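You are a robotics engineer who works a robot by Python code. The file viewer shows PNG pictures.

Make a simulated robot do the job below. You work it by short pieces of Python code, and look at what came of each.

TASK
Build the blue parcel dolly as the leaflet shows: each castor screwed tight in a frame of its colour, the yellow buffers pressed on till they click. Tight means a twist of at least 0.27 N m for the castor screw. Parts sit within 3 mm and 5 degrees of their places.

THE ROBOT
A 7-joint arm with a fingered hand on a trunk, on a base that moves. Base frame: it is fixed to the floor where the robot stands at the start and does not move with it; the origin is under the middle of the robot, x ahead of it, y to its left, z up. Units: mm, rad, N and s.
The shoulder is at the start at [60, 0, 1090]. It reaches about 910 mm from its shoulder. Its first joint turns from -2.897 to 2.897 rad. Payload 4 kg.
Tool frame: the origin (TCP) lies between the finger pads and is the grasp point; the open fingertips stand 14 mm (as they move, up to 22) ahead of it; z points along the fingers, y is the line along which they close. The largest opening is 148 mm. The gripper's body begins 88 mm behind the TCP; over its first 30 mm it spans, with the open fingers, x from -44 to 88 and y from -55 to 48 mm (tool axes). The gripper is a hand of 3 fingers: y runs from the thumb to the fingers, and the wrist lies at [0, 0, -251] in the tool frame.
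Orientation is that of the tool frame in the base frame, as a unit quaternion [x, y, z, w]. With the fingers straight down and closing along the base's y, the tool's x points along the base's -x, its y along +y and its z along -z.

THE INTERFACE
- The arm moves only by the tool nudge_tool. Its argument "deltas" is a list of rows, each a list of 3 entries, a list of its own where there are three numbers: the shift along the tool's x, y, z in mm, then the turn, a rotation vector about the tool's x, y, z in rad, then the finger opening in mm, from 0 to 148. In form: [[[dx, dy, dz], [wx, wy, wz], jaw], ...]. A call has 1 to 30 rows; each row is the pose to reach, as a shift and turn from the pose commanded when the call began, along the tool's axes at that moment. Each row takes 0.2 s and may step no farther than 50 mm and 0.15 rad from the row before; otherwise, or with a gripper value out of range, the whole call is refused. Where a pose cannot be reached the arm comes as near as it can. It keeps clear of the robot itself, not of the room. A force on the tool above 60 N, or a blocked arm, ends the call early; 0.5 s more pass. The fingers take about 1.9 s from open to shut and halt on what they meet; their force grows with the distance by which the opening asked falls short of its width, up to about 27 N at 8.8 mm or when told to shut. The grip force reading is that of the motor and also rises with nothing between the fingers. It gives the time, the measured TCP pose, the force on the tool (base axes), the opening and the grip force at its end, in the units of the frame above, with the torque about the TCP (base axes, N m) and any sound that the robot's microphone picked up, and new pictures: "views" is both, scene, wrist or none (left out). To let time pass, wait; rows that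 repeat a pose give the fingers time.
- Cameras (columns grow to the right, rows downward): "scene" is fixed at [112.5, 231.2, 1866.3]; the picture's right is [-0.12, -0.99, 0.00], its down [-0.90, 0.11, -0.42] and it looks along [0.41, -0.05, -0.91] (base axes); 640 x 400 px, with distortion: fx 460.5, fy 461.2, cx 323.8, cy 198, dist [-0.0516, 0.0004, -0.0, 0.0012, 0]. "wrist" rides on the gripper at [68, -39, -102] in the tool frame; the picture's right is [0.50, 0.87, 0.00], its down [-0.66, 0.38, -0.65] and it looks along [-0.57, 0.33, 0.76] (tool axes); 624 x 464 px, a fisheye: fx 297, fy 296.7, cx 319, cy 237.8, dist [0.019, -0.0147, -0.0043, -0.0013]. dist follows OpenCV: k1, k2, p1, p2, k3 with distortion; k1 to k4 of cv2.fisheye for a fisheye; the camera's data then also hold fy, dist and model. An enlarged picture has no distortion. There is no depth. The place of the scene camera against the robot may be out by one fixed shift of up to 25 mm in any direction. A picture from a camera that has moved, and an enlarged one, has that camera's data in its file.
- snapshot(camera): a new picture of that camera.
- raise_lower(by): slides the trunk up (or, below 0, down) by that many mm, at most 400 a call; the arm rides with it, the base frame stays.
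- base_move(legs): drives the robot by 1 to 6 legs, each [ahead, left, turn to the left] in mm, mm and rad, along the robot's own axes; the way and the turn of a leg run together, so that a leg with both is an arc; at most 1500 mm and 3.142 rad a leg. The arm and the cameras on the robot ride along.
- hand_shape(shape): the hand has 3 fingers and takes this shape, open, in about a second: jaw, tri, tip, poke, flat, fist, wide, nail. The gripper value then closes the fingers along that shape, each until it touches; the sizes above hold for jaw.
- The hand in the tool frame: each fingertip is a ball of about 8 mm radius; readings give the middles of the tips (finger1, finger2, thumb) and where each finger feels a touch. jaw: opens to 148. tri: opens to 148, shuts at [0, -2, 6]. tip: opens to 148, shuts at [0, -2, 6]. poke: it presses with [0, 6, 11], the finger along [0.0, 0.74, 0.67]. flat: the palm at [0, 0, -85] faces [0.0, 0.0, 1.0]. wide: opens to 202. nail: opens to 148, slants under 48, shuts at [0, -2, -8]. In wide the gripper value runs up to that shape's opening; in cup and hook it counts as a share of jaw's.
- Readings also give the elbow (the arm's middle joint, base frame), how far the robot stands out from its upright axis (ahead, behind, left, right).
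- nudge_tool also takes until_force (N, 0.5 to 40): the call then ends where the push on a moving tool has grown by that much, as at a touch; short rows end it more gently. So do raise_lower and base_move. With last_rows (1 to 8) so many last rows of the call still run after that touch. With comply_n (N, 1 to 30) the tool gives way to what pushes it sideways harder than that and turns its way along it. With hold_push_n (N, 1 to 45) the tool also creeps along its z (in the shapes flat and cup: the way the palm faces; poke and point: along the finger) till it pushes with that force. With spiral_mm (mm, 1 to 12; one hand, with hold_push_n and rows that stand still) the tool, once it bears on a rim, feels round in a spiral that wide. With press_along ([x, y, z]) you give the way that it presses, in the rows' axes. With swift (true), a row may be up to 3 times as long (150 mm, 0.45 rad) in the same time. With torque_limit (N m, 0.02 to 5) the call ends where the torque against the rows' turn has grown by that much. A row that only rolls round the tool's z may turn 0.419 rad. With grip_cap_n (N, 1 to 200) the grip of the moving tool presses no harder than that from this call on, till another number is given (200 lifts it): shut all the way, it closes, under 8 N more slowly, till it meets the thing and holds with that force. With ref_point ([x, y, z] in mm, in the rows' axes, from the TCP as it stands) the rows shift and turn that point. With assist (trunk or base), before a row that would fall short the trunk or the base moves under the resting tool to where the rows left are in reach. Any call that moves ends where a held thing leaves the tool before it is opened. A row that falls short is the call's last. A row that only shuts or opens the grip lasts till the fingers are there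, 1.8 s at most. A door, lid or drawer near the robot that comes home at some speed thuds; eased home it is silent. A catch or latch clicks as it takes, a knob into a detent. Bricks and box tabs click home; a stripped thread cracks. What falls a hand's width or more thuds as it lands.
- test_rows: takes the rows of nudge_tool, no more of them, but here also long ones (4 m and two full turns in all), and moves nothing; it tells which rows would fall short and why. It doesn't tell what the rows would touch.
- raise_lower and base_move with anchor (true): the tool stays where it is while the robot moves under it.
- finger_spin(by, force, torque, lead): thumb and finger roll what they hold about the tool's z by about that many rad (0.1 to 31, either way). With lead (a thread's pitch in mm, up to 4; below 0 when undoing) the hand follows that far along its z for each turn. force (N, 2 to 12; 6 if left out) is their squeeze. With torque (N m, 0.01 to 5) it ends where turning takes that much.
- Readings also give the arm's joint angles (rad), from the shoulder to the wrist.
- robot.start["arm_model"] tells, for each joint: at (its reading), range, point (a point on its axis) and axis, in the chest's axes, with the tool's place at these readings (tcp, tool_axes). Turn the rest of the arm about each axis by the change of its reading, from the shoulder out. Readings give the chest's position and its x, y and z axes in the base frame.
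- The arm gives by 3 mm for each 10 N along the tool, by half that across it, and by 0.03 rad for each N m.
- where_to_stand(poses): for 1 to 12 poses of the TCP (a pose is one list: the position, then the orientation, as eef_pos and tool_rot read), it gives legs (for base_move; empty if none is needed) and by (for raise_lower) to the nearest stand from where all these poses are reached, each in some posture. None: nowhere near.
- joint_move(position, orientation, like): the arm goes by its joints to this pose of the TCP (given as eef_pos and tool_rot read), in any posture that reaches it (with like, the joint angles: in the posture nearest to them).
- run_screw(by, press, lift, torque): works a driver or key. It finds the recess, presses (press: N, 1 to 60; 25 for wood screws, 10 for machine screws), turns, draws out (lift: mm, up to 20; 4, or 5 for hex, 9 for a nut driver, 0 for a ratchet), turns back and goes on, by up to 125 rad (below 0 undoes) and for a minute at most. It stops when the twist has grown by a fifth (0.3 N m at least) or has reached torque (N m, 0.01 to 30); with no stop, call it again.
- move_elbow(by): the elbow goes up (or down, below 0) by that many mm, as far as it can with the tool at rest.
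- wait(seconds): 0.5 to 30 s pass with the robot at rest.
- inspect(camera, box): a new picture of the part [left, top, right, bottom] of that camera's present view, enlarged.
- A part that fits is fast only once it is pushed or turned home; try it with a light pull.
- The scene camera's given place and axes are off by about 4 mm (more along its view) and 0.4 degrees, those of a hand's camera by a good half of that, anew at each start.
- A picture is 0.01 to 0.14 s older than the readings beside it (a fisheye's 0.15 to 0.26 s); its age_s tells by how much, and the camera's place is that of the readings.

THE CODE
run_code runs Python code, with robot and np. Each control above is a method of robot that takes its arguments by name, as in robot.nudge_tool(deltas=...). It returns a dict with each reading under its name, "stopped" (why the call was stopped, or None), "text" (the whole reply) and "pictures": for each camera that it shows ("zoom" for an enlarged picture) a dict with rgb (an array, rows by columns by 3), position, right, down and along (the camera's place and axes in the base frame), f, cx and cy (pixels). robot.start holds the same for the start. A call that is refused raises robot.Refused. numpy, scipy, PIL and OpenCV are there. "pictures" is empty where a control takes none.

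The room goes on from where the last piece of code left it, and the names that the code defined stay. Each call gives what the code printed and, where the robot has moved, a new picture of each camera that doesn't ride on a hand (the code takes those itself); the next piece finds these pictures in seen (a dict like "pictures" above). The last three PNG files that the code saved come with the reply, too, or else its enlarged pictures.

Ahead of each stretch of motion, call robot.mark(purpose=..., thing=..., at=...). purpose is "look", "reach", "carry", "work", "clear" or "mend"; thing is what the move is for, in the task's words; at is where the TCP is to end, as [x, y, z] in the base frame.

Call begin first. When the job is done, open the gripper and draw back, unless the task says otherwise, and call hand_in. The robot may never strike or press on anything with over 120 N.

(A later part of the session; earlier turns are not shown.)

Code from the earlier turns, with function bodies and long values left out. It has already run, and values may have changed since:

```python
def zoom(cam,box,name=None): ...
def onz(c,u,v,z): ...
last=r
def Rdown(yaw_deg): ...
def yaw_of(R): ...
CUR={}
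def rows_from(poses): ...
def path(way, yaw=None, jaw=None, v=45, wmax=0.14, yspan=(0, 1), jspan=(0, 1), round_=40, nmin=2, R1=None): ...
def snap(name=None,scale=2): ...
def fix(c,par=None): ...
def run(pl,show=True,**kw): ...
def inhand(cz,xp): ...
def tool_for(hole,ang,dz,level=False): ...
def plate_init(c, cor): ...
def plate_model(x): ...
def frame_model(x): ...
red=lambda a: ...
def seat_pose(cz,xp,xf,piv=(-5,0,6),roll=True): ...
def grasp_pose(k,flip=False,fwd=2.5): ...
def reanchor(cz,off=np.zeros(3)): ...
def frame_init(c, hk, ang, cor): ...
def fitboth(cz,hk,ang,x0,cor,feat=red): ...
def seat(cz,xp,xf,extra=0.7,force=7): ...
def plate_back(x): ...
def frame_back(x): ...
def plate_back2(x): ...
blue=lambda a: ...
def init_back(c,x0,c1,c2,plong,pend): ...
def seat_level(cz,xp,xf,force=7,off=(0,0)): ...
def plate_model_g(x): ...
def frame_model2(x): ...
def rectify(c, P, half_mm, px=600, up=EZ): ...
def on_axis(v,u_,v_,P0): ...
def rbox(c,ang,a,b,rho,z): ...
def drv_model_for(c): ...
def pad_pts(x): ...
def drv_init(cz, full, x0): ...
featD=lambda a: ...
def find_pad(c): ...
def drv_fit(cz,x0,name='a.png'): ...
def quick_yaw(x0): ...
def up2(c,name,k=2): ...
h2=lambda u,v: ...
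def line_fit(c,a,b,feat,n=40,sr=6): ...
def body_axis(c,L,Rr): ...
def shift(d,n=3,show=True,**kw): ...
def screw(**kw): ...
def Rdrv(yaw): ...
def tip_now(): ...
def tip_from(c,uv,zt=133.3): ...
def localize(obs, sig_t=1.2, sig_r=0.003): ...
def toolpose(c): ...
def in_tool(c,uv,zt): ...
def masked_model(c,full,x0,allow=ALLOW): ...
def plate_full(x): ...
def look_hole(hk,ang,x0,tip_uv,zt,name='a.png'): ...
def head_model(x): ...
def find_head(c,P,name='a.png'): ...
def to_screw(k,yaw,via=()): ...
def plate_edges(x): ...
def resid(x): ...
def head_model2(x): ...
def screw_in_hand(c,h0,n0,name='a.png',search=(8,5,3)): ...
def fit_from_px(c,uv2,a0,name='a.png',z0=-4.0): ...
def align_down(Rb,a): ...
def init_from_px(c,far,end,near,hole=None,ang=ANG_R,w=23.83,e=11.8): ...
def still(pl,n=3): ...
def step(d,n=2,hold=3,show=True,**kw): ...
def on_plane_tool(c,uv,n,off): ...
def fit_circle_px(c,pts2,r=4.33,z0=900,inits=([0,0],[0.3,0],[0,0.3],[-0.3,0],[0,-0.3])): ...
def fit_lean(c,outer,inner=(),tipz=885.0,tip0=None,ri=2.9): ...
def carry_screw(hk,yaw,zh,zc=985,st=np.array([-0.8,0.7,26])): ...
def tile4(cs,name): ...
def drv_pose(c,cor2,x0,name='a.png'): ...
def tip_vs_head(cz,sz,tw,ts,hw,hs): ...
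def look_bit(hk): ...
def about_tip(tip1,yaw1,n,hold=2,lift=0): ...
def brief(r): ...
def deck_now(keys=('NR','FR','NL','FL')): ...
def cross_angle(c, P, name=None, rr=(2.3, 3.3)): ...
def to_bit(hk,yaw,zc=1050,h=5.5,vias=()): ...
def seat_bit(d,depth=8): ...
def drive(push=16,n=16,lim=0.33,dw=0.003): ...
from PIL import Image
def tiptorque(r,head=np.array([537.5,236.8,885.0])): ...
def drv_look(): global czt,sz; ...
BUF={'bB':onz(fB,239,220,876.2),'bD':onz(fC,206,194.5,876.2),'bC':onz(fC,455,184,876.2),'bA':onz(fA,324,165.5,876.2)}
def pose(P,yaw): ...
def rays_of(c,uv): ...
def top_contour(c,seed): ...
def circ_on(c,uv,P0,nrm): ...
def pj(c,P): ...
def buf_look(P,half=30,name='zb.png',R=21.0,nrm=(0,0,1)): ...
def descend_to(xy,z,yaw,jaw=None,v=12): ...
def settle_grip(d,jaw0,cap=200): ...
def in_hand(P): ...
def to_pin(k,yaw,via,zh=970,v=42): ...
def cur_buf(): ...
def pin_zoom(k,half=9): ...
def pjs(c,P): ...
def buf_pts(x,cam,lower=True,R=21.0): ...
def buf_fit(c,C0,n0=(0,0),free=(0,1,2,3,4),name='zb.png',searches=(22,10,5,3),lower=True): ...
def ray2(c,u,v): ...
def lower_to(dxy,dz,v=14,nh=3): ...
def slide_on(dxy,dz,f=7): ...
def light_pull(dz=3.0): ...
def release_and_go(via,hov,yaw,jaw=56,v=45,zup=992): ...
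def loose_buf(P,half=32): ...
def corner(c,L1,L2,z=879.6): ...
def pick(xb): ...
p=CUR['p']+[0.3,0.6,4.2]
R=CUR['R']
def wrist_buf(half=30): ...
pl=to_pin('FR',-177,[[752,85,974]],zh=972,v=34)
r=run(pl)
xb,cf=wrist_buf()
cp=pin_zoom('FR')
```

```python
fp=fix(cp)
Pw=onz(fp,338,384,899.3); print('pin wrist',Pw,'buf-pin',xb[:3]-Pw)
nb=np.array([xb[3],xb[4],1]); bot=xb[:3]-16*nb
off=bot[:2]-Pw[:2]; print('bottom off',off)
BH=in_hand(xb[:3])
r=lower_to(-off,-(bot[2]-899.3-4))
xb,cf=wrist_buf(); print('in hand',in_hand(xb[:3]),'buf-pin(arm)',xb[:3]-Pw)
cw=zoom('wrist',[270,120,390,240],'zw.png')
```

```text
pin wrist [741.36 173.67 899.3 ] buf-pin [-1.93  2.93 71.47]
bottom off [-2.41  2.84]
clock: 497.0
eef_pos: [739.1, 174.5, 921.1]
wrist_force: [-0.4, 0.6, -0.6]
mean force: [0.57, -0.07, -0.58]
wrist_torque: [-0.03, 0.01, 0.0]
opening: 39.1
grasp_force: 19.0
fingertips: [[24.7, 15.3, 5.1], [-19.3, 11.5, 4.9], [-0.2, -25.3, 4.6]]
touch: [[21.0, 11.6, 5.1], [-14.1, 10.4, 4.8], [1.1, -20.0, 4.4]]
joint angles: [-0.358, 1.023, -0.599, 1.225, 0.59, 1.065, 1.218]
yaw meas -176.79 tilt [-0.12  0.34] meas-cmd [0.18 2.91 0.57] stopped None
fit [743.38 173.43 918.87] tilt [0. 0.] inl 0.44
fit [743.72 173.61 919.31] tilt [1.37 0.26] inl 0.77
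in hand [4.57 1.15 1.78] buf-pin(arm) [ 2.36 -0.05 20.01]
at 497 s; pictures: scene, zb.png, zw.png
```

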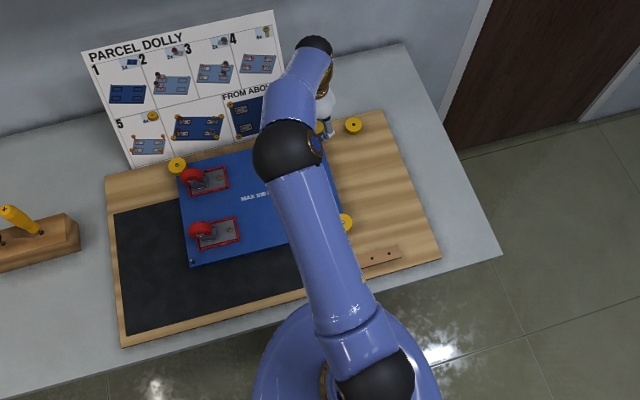

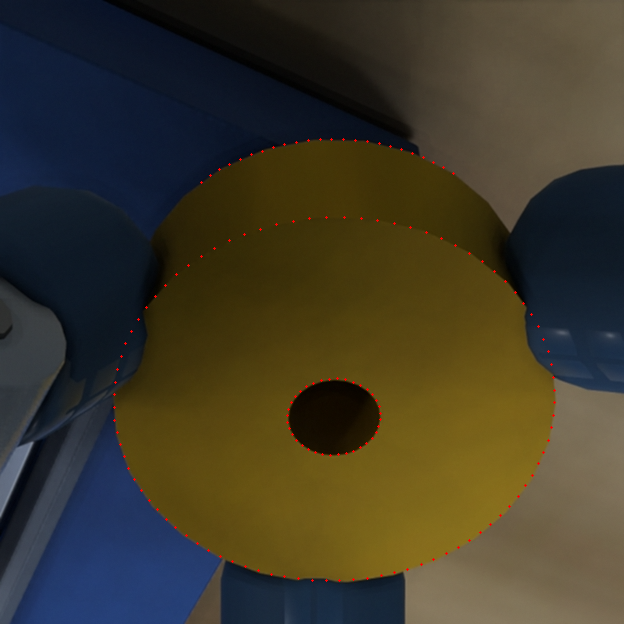

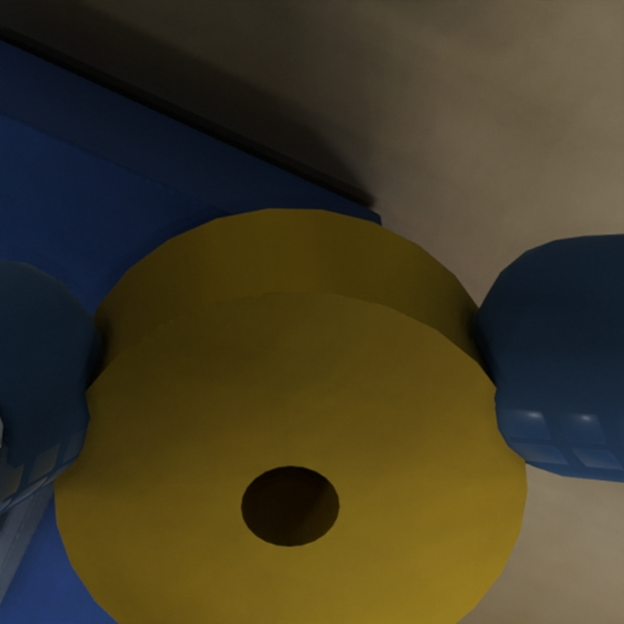

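```python
Kt=onz(fp,481,241,879.3); K0=onz(fp,468,167,861.3); K1=onz(cf,418,147,861.3); print(Kt,K0,K1)
pin=Pw[:2]+(K1-K0)[:2]
nb=np.array([xb[3],xb[4],1]); bot=xb[:3]-16*nb
off=bot[:2]-pin; print('off',off)
if np.linalg.norm(off)<3.5:
    robot.mark(purpose="work", thing="third yellow buffer, onto the far right pin", at=[737,174,897])
    r=slide_on(-off,-28.5)
    CUR['R']=Rdown(CUR['yawcmd'])
    BH=np.array([4.5,1.1,2.0])
    xb,cf=wrist_buf(); print('in hand',in_hand(xb[:3]))
```

```text
[751.4  165.44 879.3 ] [751.43 165.33 861.3 ] [750.35 164.02 861.3 ]
off [3.06 1.19]
clock: 499.4
eef_pos: [735.7, 171.8, 897.0]
wrist_force: [-0.9, 2.4, 1.5]
wrist_torque: [0.05, -0.07, 0.05]
opening: 38.7
grasp_force: 27.1
fingertips: [[25.2, 14.0, 4.7], [-17.7, 10.5, 5.1], [-0.2, -25.3, 4.6]]
touch: [[21.8, 11.4, 5.0], [-14.1, 9.4, 4.8], [1.3, -21.6, 5.1]]
joint angles: [-0.351, 1.049, -0.579, 1.251, 0.604, 1.011, 1.201]
heard: snap
stopped in row 8: the force on the tool changed by as much as was asked; the commanded pose now lies on the row's line, as far along as the tool got
yaw meas -176.68 tilt [-0.01  0.23] meas-cmd [-0.16  1.4   4.97] stopped stopped in row 8: the force on the tool changed by as much as was asked; the commanded pose now lies on the row's line, as far along as the tool got
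fit [739.59 172.58 895.  ] tilt [0. 0.] inl 0.22
fit [740.26 173.15 896.68] tilt [-0.03 -0.37] inl 0.81
in hand [ 4.63 -1.09  0.33]
at 499 s; pictures: scene, zb.png
```

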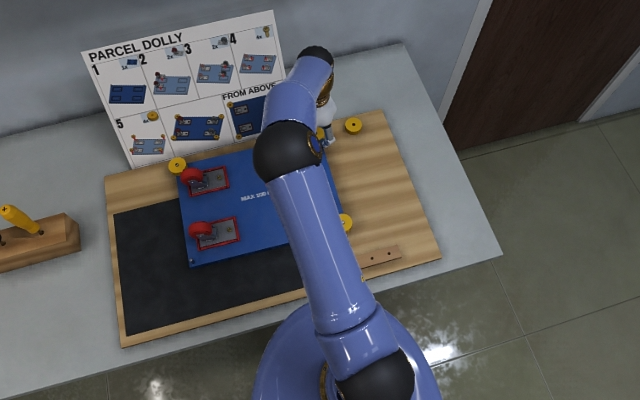

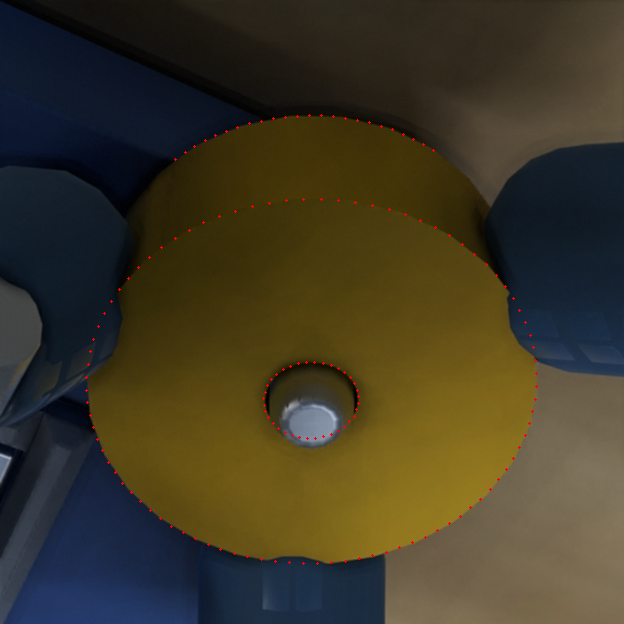

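```python
r=light_pull(2.6)
z0=xb[2]; xb,cf=wrist_buf()
held=(r['mean force'][2]<-2.5) and abs(xb[2]-z0)<1.0
print('held',held)
if held:
    robot.mark(purpose="clear", thing="third yellow buffer", at=[736,172,935])
    p=CUR['p'].copy(); R=CUR['R']
    r=run(([(p,R,58)],-177,58),show=False)
    robot.mark(purpose="reach", thing="fourth yellow buffer", at=[767,74,879])
    pl=still(path([[p[0]+1,p[1]-1,952],[760,100,945],np.r_[BUF['bD'][:2],914]],yaw=-145,jaw=56,v=26,round_=18,yspan=(0.42,0.95)),3)
    for q in pl[0]: print(np.round(q[0],0), round(yaw_of(q[1]),1), q[2])
    r=run(pl)
    xb,cf=loose_buf(BUF['bD'])
```

```text
clock: 500.3
eef_pos: [735.7, 171.8, 897.4]
wrist_force: [0.0, 3.4, -3.8]
mean force: [0.22, 3.08, -3.32]
wrist_torque: [0.01, -0.07, 0.0]
opening: 38.7
grasp_force: 27.2
fingertips: [[25.2, 14.0, 4.7], [-17.7, 10.5, 5.1], [-0.2, -25.3, 4.6]]
touch: [[22.7, 11.0, 4.9], [-13.8, 9.3, 4.9], [1.4, -21.3, 5.0]]
joint angles: [-0.353, 1.047, -0.579, 1.251, 0.602, 1.012, 1.201]
yaw meas -176.79 tilt [-0.01  0.34] meas-cmd [ 0.   0.  -2.2] stopped None
fit [739.72 172.66 895.39] tilt [0. 0.] inl 0.35
fit [740.22 173.11 896.69] tilt [ 0.07 -0.35] inl 0.82
held True
[736. 172. 906.] -177.0 57.77777777777778
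[736. 171. 924.] -177.0 57.55555555555556
[738. 168. 945.] -177.0 57.333333333333336
[744. 149. 950.] -176.6 57.111111111111114
[751. 128. 948.] -169.7 56.888888888888886
[758. 107. 944.] -162.2 56.666666666666664
[763.  90. 932.] -154.8 56.44444444444444
[766.  78. 919.] -147.3 56.22222222222222
[767.  74. 914.] -145.0 56.0
[767.  74. 914.] -145.0 56.0
[767.  74. 914.] -145.0 56.0
[767.  74. 914.] -145.0 56.0
clock: 504.0
eef_pos: [766.8, 73.5, 913.7]
wrist_force: [-0.2, -0.7, -0.5]
mean force: [-0.08, 0.04, 0.35]
wrist_torque: [-0.02, 0.0, 0.0]
opening: 56.2
grasp_force: 0.1
fingertips: [[30.3, 18.0, 6.1], [-31.0, 18.4, 5.4], [0.3, -35.9, 6.5]]
joint angles: [-0.084, 1.112, -0.469, 0.993, 0.471, 1.131, 0.606]
yaw meas -144.94 tilt [-0.1   0.33] meas-cmd [-0.21 -0.9  -0.3 ] stopped None
fit [767.32  75.13 876.2 ] tilt [0. 0.] inl 0.51
fit [767.09  74.62 874.84] tilt [0. 0.] inl 0.91
rel TCP [  0.29   1.12 -38.86]
at 504 s; pictures: scene, zb.png
```

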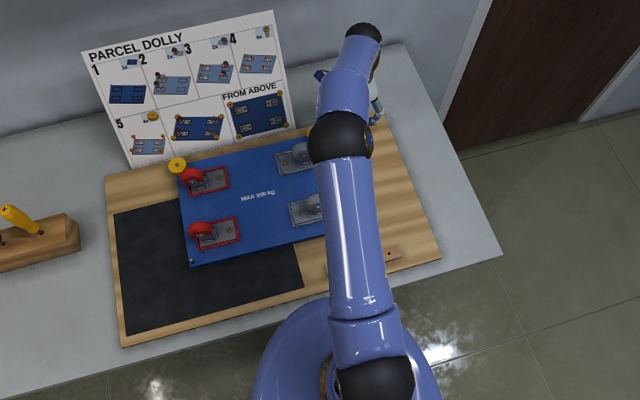

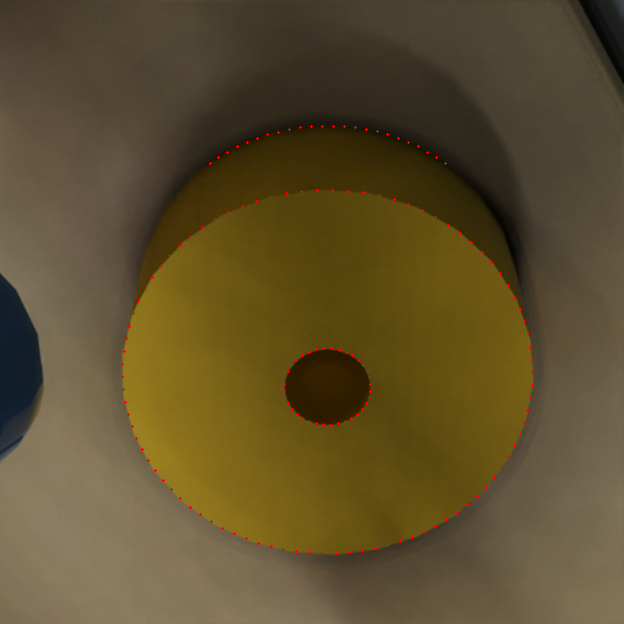

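```python
rel=xb[:3]-np.array(last['eef_pos'])
r=lower_to(rel[:2]+[0.4,0.6],878.4-CUR['p'][2],v=12,nh=2)
if not r.get('touch') and r['eef_pos'][2]<880.6:
    p=CUR['p'].copy(); R=CUR['R']
    r=run(([(p,R,0)]*3,CUR['yawcmd'],0))
    BH=np.array([1,1.5,2.5]); xb,cf=wrist_buf(); print('in hand',in_hand(xb[:3]))
else:
    xb,cf=loose_buf(xb[:3],half=30)
```

```text
clock: 505.6
eef_pos: [768.1, 76.7, 877.5]
wrist_force: [0.4, -0.4, 0.9]
mean force: [0.19, 0.28, -0.12]
wrist_torque: [0.04, 0.02, 0.02]
opening: 56.2
grasp_force: 0.1
fingertips: [[30.3, 18.0, 6.1], [-31.0, 18.4, 5.4], [0.3, -35.9, 6.5]]
joint angles: [-0.079, 1.171, -0.452, 0.986, 0.48, 1.079, 0.607]
yaw meas -144.94 tilt [-0.1   0.33] meas-cmd [ 0.4   0.58 -0.9 ] stopped None
clock: 507.1
eef_pos: [768.1, 76.7, 877.4]
wrist_force: [-0.1, 0.1, 0.5]
mean force: [-0.07, -0.08, 0.02]
wrist_torque: [-0.03, 0.0, 0.01]
opening: 36.7
grasp_force: 18.9
fingertips: [[21.2, 12.5, 5.0], [-23.1, 13.7, 5.2], [0.0, -25.3, 5.8]]
touch: [[17.9, 10.7, 4.6], [-18.8, 10.9, 5.0], [-0.4, -20.6, 4.6]]
joint angles: [-0.079, 1.171, -0.452, 0.986, 0.48, 1.079, 0.607]
yaw meas -144.94 tilt [-0.1   0.33] meas-cmd [ 0.4   0.58 -1.  ] stopped None
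fit [767.41  73.63 874.89] tilt [0. 0.] inl 0.25
fit [767.79  74.48 876.28] tilt [-0.26 -0.16] inl 0.79
in hand [-1.53  1.65  1.11]
at 507 s; pictures: scene, zb.png
```

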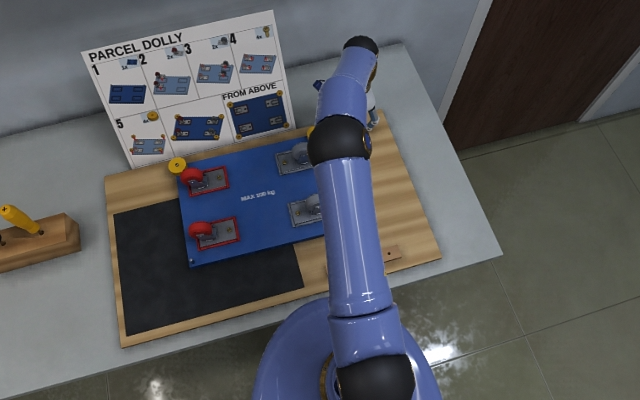

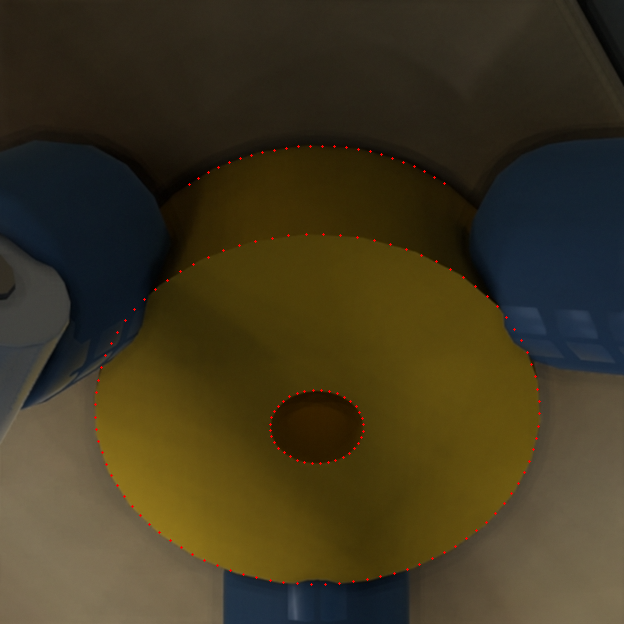

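```python
BH=in_hand(xb[:3])
pl=to_pin('NL',-109,[[738,112,992],[485,437,990]],zh=972,v=44)
robot.mark(purpose="carry", thing="fourth yellow buffer, to the near left pin", at=[452,478,897])
r=run(pl)
xb,cf=wrist_buf(); print('in hand',in_hand(xb[:3]), r['fingertips'])
cp=pin_zoom('NL')
sz=zoom('scene',[165,235,220,280],'zs.png')
```

```text
20 every row is in reach
fingertips at the last pose, as now bent (base frame): [[468.0, 493.0, 967.0], [455.0, 451.0, 966.0], [426.0, 485.0, 967.0]]
clock: 511.2
eef_pos: [450.1, 477.2, 972.7]
wrist_force: [-0.7, 0.4, -0.1]
mean force: [-0.05, 0.14, -0.49]
wrist_torque: [0.0, 0.0, 0.01]
opening: 37.1
grasp_force: 19.1
fingertips: [[21.2, 12.5, 5.0], [-22.4, 13.1, 5.3], [-0.1, -23.2, 4.5]]
touch: [[17.1, 10.3, 5.3], [-18.2, 10.8, 5.4], [0.3, -19.7, 5.2]]
joint angles: [-1.126, 0.506, -0.356, 1.911, 0.253, 0.759, 0.956]
yaw meas -108.96 tilt [0.05 0.32] meas-cmd [-1.79 -1.58  0.7 ] stopped None
fit [450.44 476.98 971.58] tilt [0. 0.] inl 0.33
fit [450.69 475.95 969.66] tilt [ 0.12 -0.3 ] inl 0.74
in hand [-1.01  0.96  3.04] [[21.2, 12.5, 5.0], [-22.4, 13.1, 5.3], [-0.1, -23.2, 4.5]]
at 511 s; pictures: scene, zb.png, zp.png, zs.png
```

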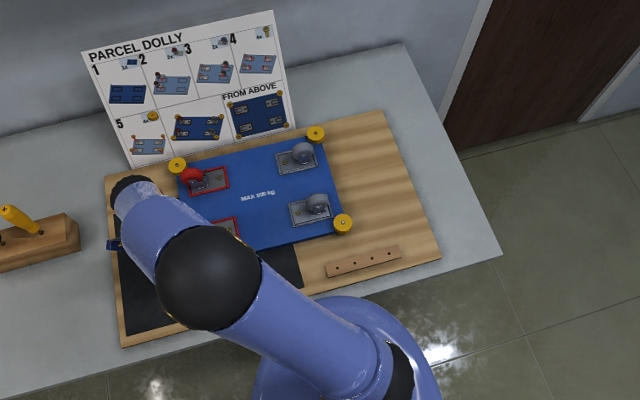

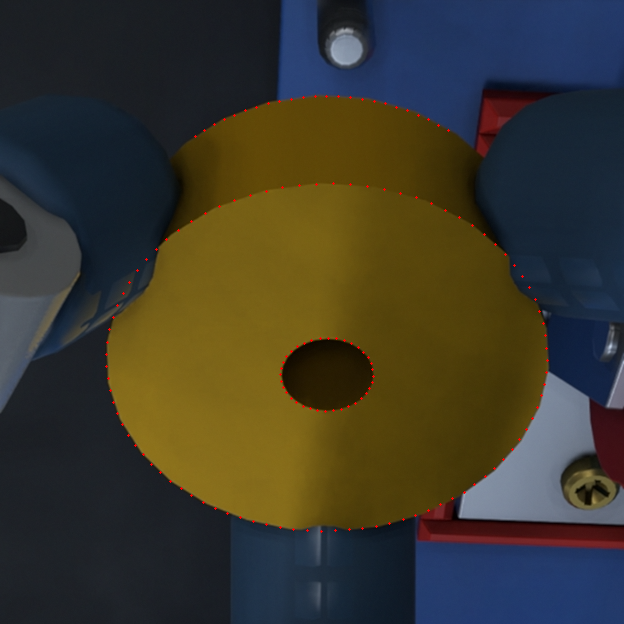

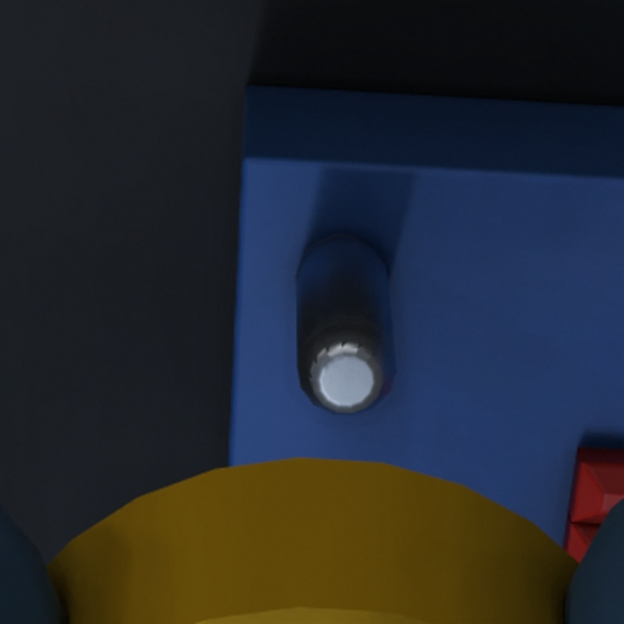

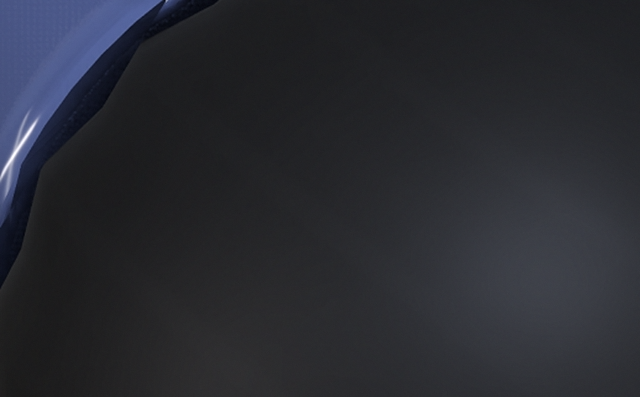

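```python
fp=fix(cp)
Pw=onz(fp,346,380,900.0); print('pin wrist',Pw,'buf-pin',xb[:3]-Pw)
nb=np.array([xb[3],xb[4],1]); bot=xb[:3]-16*nb
off=bot[:2]-Pw[:2]; print('bottom off',off)
BH=in_hand(xb[:3])
r=lower_to(-off,-(bot[2]-900-4))
xb,cf=wrist_buf(); print('in hand',in_hand(xb[:3]),'buf-pin(arm)',xb[:3]-Pw)
c=snap('w.png')
```

```text
pin wrist [454.03 477.46 900.  ] buf-pin [-3.34 -1.5  69.66]
bottom off [-3.38 -1.42]
clock: 512.9
eef_pos: [453.7, 478.5, 922.4]
wrist_force: [0.2, -0.4, 0.1]
mean force: [0.27, -0.24, -0.23]
wrist_torque: [0.0, 0.03, -0.03]
opening: 37.1
grasp_force: 18.8
fingertips: [[21.2, 12.5, 5.0], [-22.4, 13.1, 5.3], [-0.1, -23.2, 4.5]]
touch: [[17.7, 9.2, 5.2], [-17.9, 11.4, 4.9], [0.4, -20.3, 5.0]]
joint angles: [-1.082, 0.616, -0.311, 1.913, 0.3, 0.653, 0.915]
yaw meas -108.81 tilt [0.21 0.29] meas-cmd [-1.57 -1.7   0.06] stopped None
fit [456.21 475.72 919.36] tilt [0. 0.] inl 0.21
fit [455.79 477.08 921.41] tilt [ 0.07 -0.59] inl 0.75
in hand [-0.68  2.43  0.99] buf-pin(arm) [ 1.76 -0.38 21.41]
at 513 s; pictures: scene, zb.png, w.png
```

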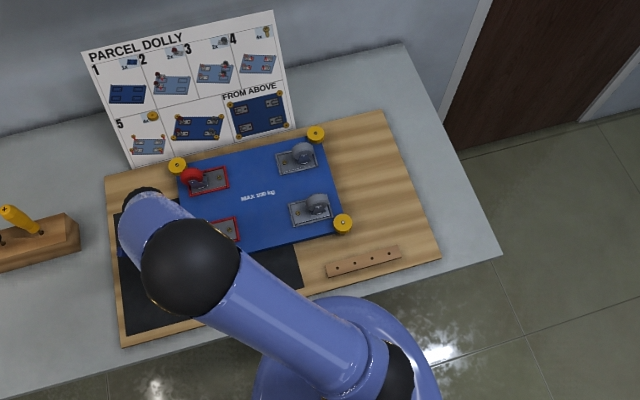

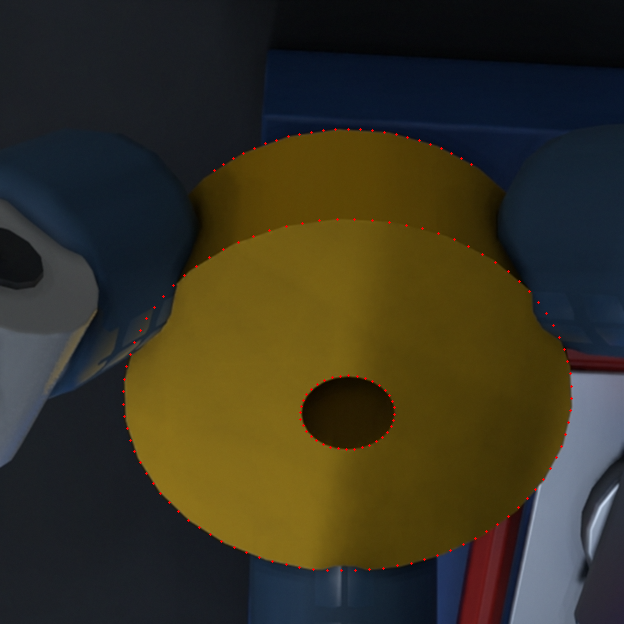

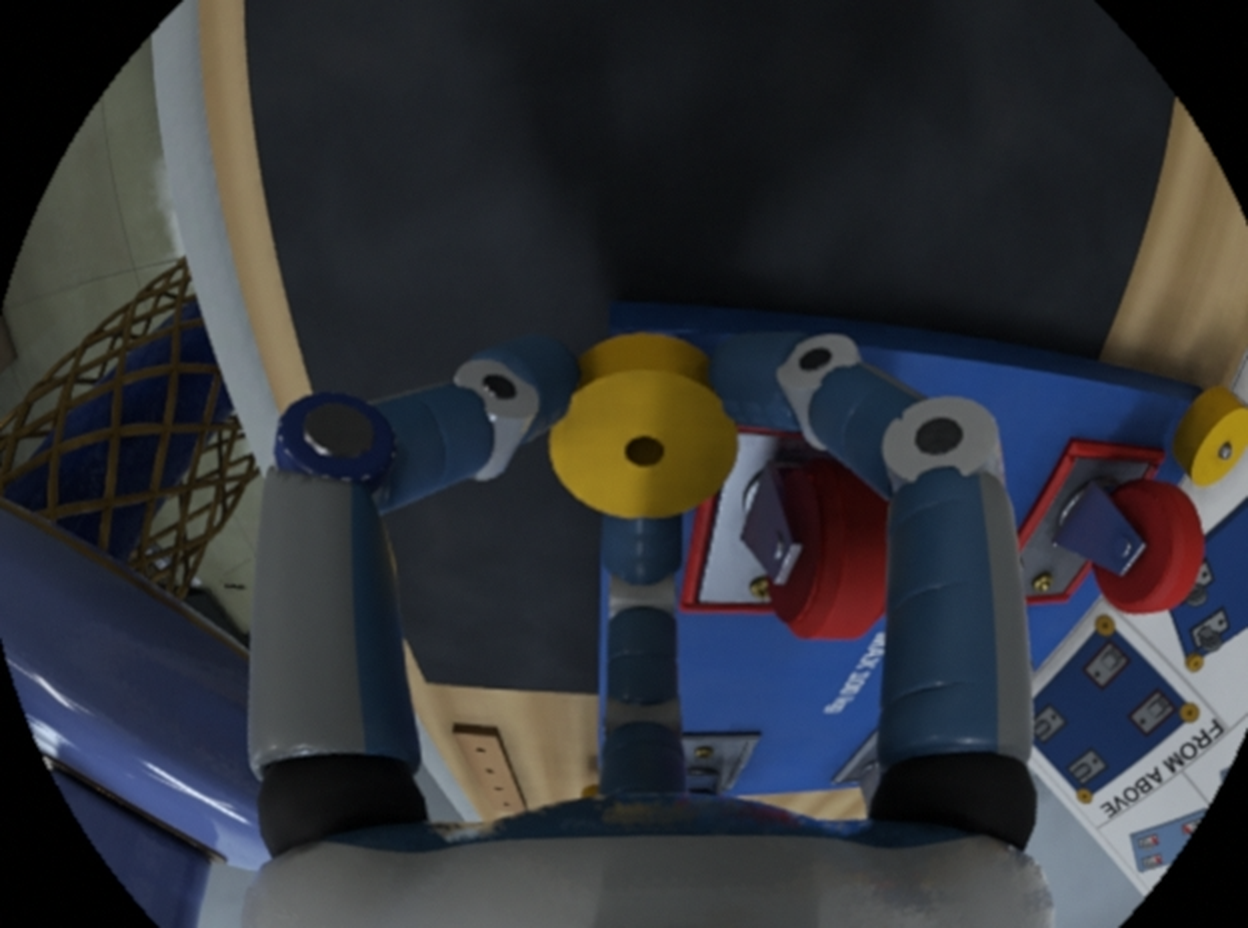

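```python
K0=onz(fp,243,157,880); K1=onz(cf,264,115,880); L0=onz(fp,247,85,862); L1=onz(cf,269,50,862); print(K0,K1,L0,L1)
pin=Pw[:2]+((K1-K0)[:2]+(L1-L0)[:2])/2
nb=np.array([xb[3],xb[4],1]); bot=xb[:3]-16*nb
off=bot[:2]-pin; print('off',off)
if np.linalg.norm(off)<3.5:
    robot.mark(purpose="work", thing="fourth yellow buffer, onto the near left pin", at=[453,478,897])
    r=slide_on(-off,-29.5)
    CUR['R']=Rdown(CUR['yawcmd'])
    BH=np.array([-0.7,2.0,1.0])
    xb,cf=wrist_buf(); print('in hand',in_hand(xb[:3]))
```

```text
[443.97 486.   880.  ] [445.12 485.15 880.  ] [444.17 485.88 862.  ] [445.17 484.88 862.  ]
off [0.67 0.71]
clock: 515.3
eef_pos: [452.7, 477.5, 898.2]
wrist_force: [0.7, -1.0, 2.6]
wrist_torque: [-0.02, 0.05, 0.06]
opening: 36.5
grasp_force: 25.7
fingertips: [[21.2, 12.5, 5.0], [-22.4, 13.1, 5.3], [-0.1, -23.2, 4.5]]
touch: [[17.1, 10.3, 5.1], [-19.0, 10.5, 5.4], [0.7, -20.1, 4.8]]
joint angles: [-1.059, 0.67, -0.284, 1.918, 0.321, 0.593, 0.895]
heard: snap
stopped in row 8: the force on the tool changed by as much as was asked; the commanded pose now lies on the row's line, as far along as the tool got
yaw meas -108.8 tilt [0.03 0.16] meas-cmd [-1.9  -1.99  5.36] stopped stopped in row 8: the force on the tool changed by as much as was asked; the commanded pose now lies on the row's line, as far along as the tool got
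fit [453.43 477.65 897.2 ] tilt [0. 0.] inl 0.43
fit [453.51 477.15 896.31] tilt [ 0.15 -0.26] inl 0.82
in hand [-0.08  0.88  1.89]
at 515 s; pictures: scene, zb.png
```

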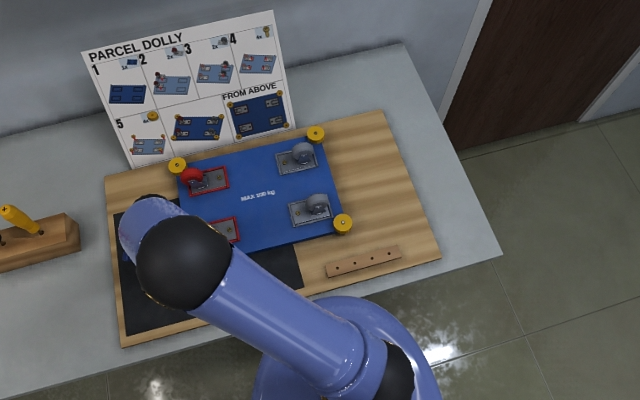

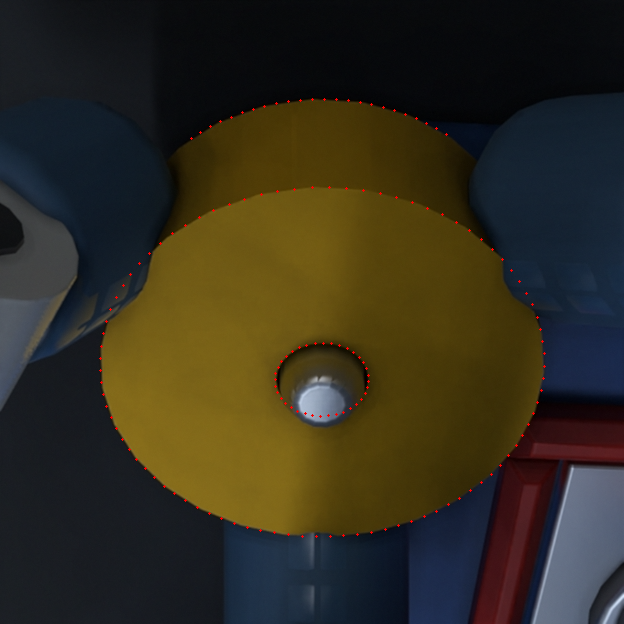

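```python
r=light_pull(3.0)
z0=xb[2]; xb,cf=wrist_buf()
held=(r['mean force'][2]<-2.5) and abs(xb[2]-z0)<1.2
print('held',held)
if held:
    robot.mark(purpose="clear", thing="fourth yellow buffer and the finished dolly", at=[300,600,1060])
    p=CUR['p'].copy(); R=CUR['R']
    r=run(([(p,R,58)],-109,58),show=False)
    pl=still(path([[p[0],p[1],1000],[300,600,1060]],yaw=-100,jaw=90,v=40,round_=35,yspan=(0.4,1),jspan=(0.4,0.9)),2)
    t=robot.test_rows(deltas=rows_from(pl[0])); print(t['text'])
    if 'every row' in t['text']:
        r=run(pl)
        z2=zoom('scene',[155,110,375,285],'d.png')
        c=snap('w.png')
```

```text
clock: 516.3
eef_pos: [452.8, 477.5, 898.7]
wrist_force: [1.2, -1.4, -5.2]
mean force: [0.23, -0.94, -4.36]
wrist_torque: [0.03, 0.05, 0.02]
opening: 36.7
grasp_force: 26.7
fingertips: [[21.2, 12.5, 5.0], [-22.4, 13.1, 5.3], [-0.1, -23.2, 4.5]]
touch: [[16.7, 9.5, 5.5], [-18.8, 10.1, 5.8], [0.7, -20.7, 4.6]]
joint angles: [-1.059, 0.668, -0.284, 1.918, 0.321, 0.595, 0.895]
yaw meas -108.8 tilt [0.03 0.16] meas-cmd [ 0.1  0.  -2.5] stopped None
fit [453.24 477.97 897.7 ] tilt [0. 0.] inl 0.36
fit [453.38 477.11 896.13] tilt [ 0.17 -0.27] inl 0.83
held True
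every row is in reach
fingertips at the last pose, as now bent (base frame): [[323.0, 628.0, 1052.0], [313.0, 565.0, 1052.0], [263.0, 606.0, 1052.0]]
clock: 521.0
eef_pos: [299.0, 599.8, 1057.4]
wrist_force: [-0.3, 0.3, 0.6]
mean force: [-0.19, -0.21, -0.18]
wrist_torque: [-0.01, -0.02, -0.02]
opening: 88.7
grasp_force: 0.0
fingertips: [[46.3, 25.7, 5.4], [-45.7, 25.2, 6.1], [-0.3, -53.7, 5.6]]
joint angles: [-1.468, 0.44, -0.262, 1.686, 0.124, 1.03, 1.337]
yaw meas -99.82 tilt [0.25 0.06] meas-cmd [-1.  -0.2 -2.6] stopped None
at 521 s; pictures: scene, zb.png, d.png, w.png
```

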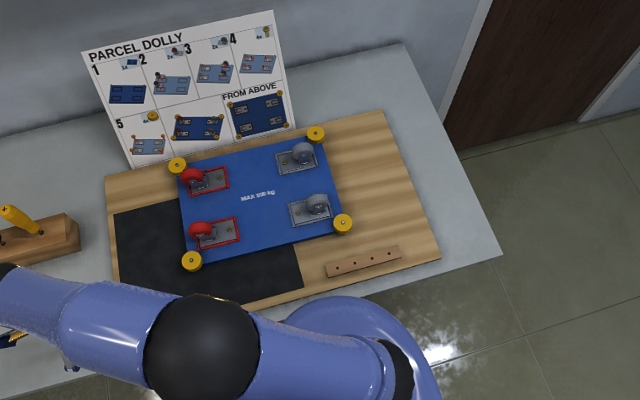

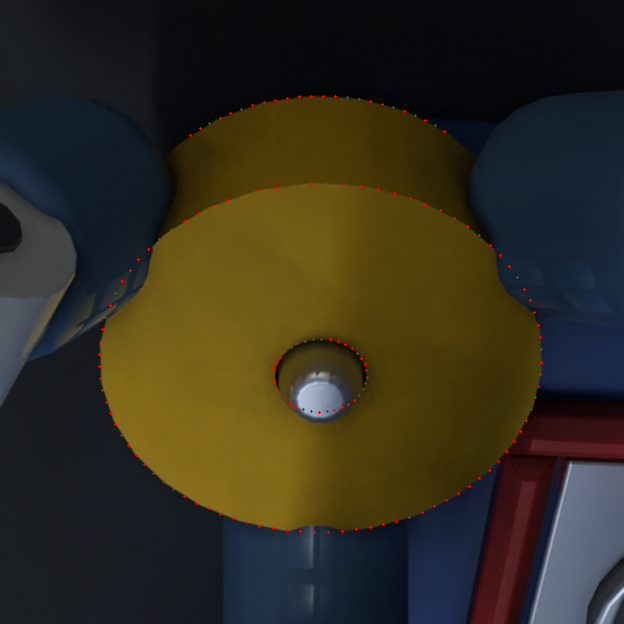

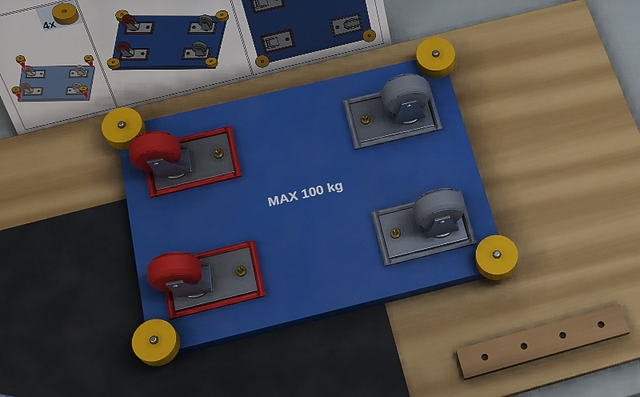

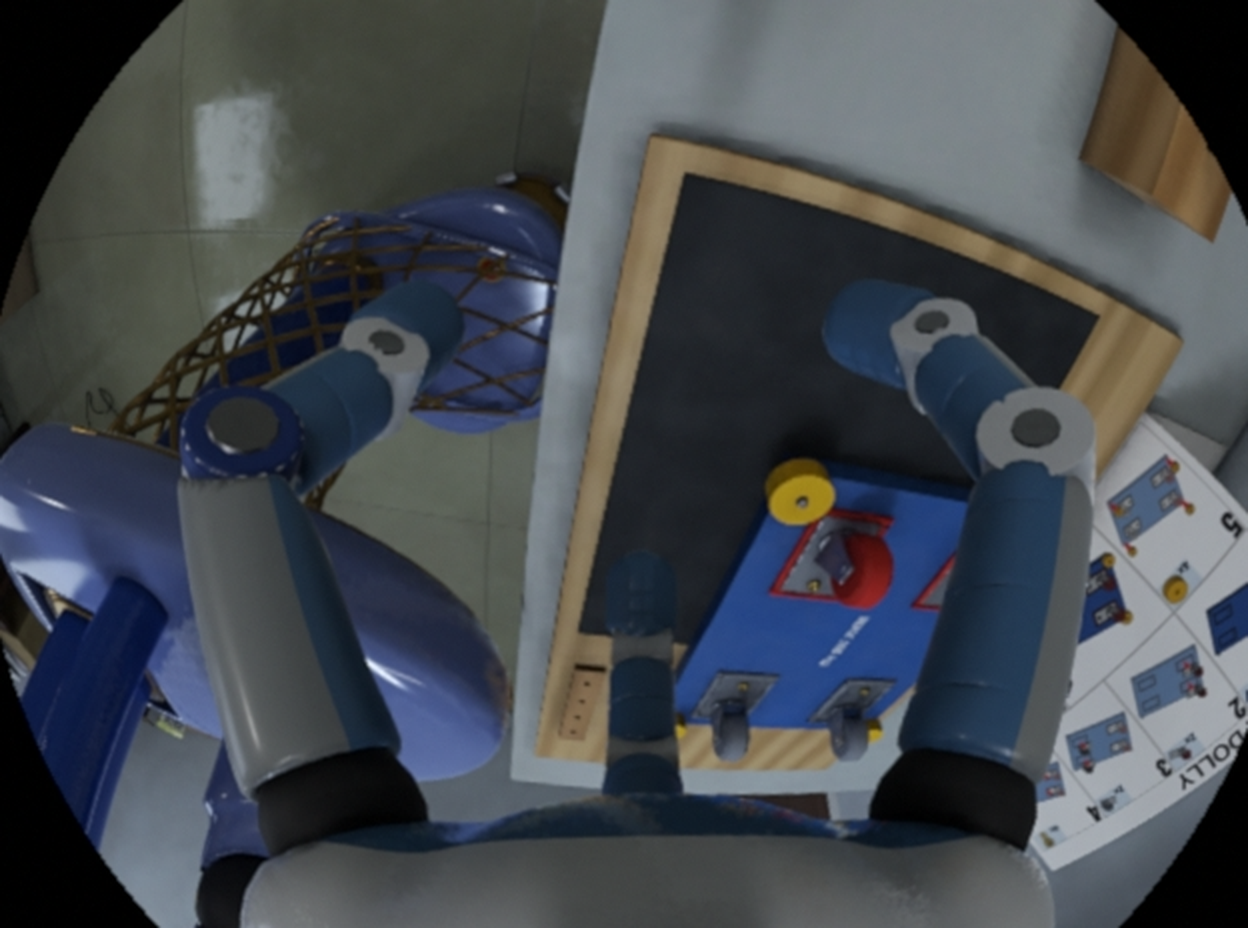

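```python
tiles=[]
for b in [[165,152,235,197],[270,124,340,169],[178,212,248,272],[285,188,355,236]]:
    tiles.append(robot.inspect(camera='scene',box=b)['pictures']['zoom']['rgb'])
Image.fromarray(np.vstack([np.hstack(tiles[:2]),np.hstack(tiles[2:])])).save('t.png')
s0=robot.start['pictures']['scene']['rgb']; s1=robot.snapshot(camera='scene')['pictures']['scene']['rgb']
Image.fromarray(np.vstack([s0[:360,:520],s1[:360,:520]])).resize((1040,1440),Image.BICUBIC).save('cmp.png')
sz=zoom('scene',[0,170,96,290],'zs.png')
```

```text
at 521 s; pictures: t.png, cmp.png, zs.png
```

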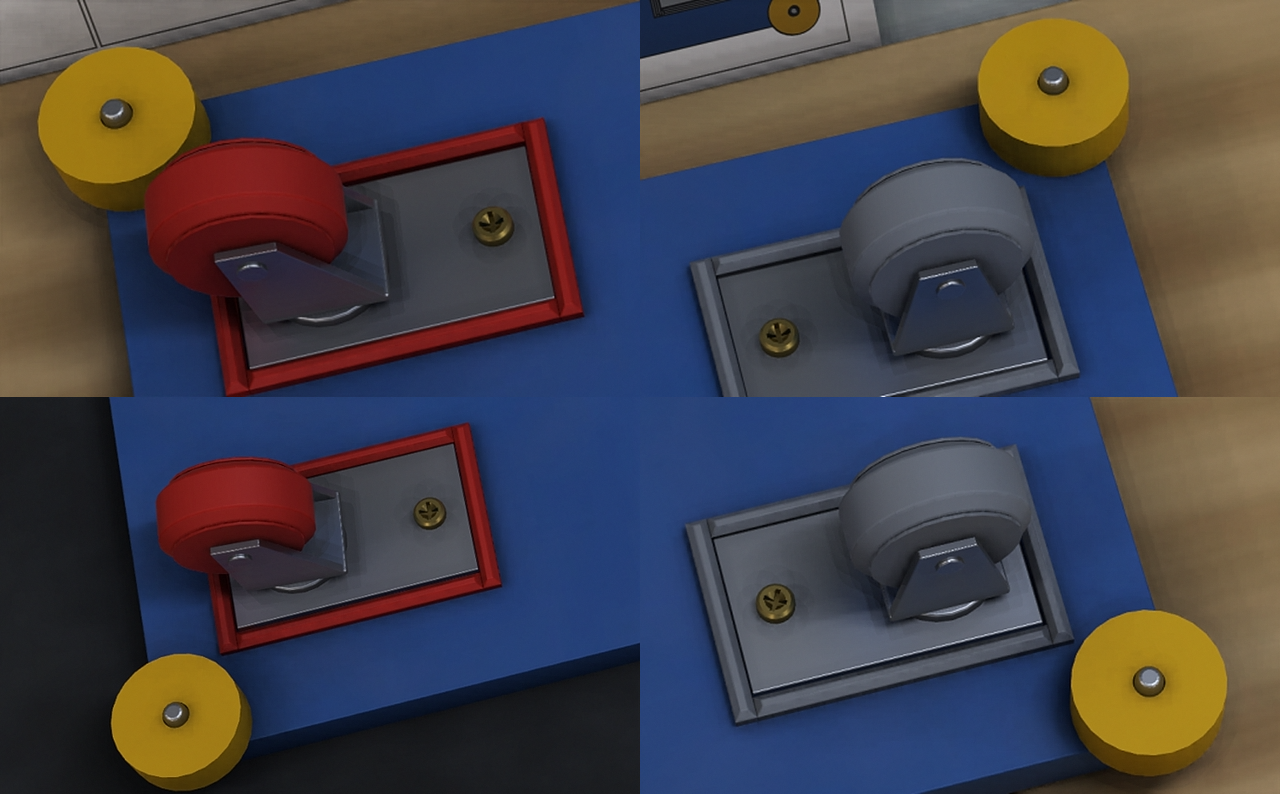

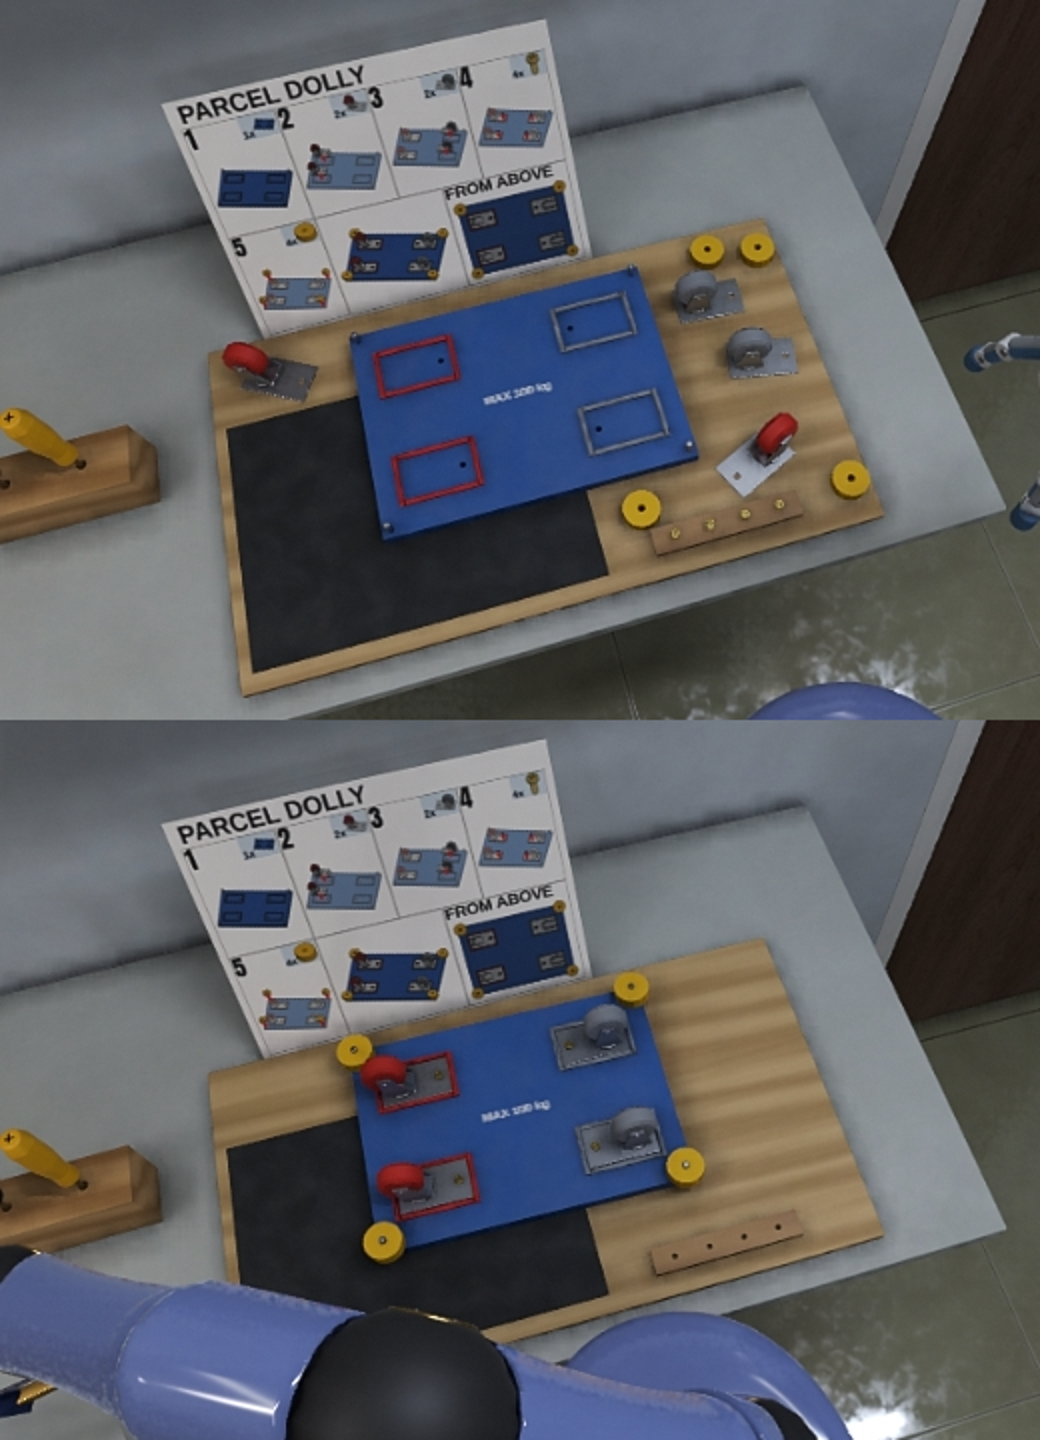

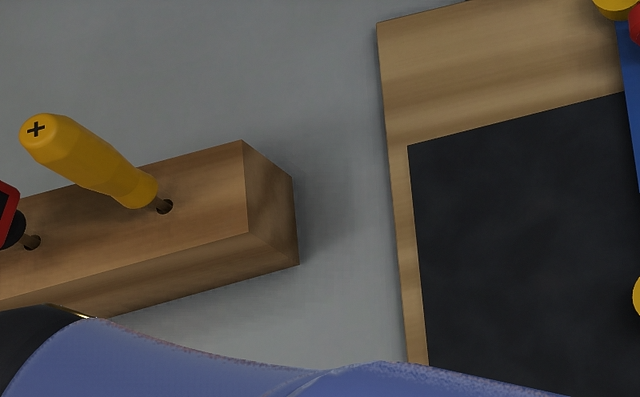

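Request:
hand_in()

```text
Handed in.
```

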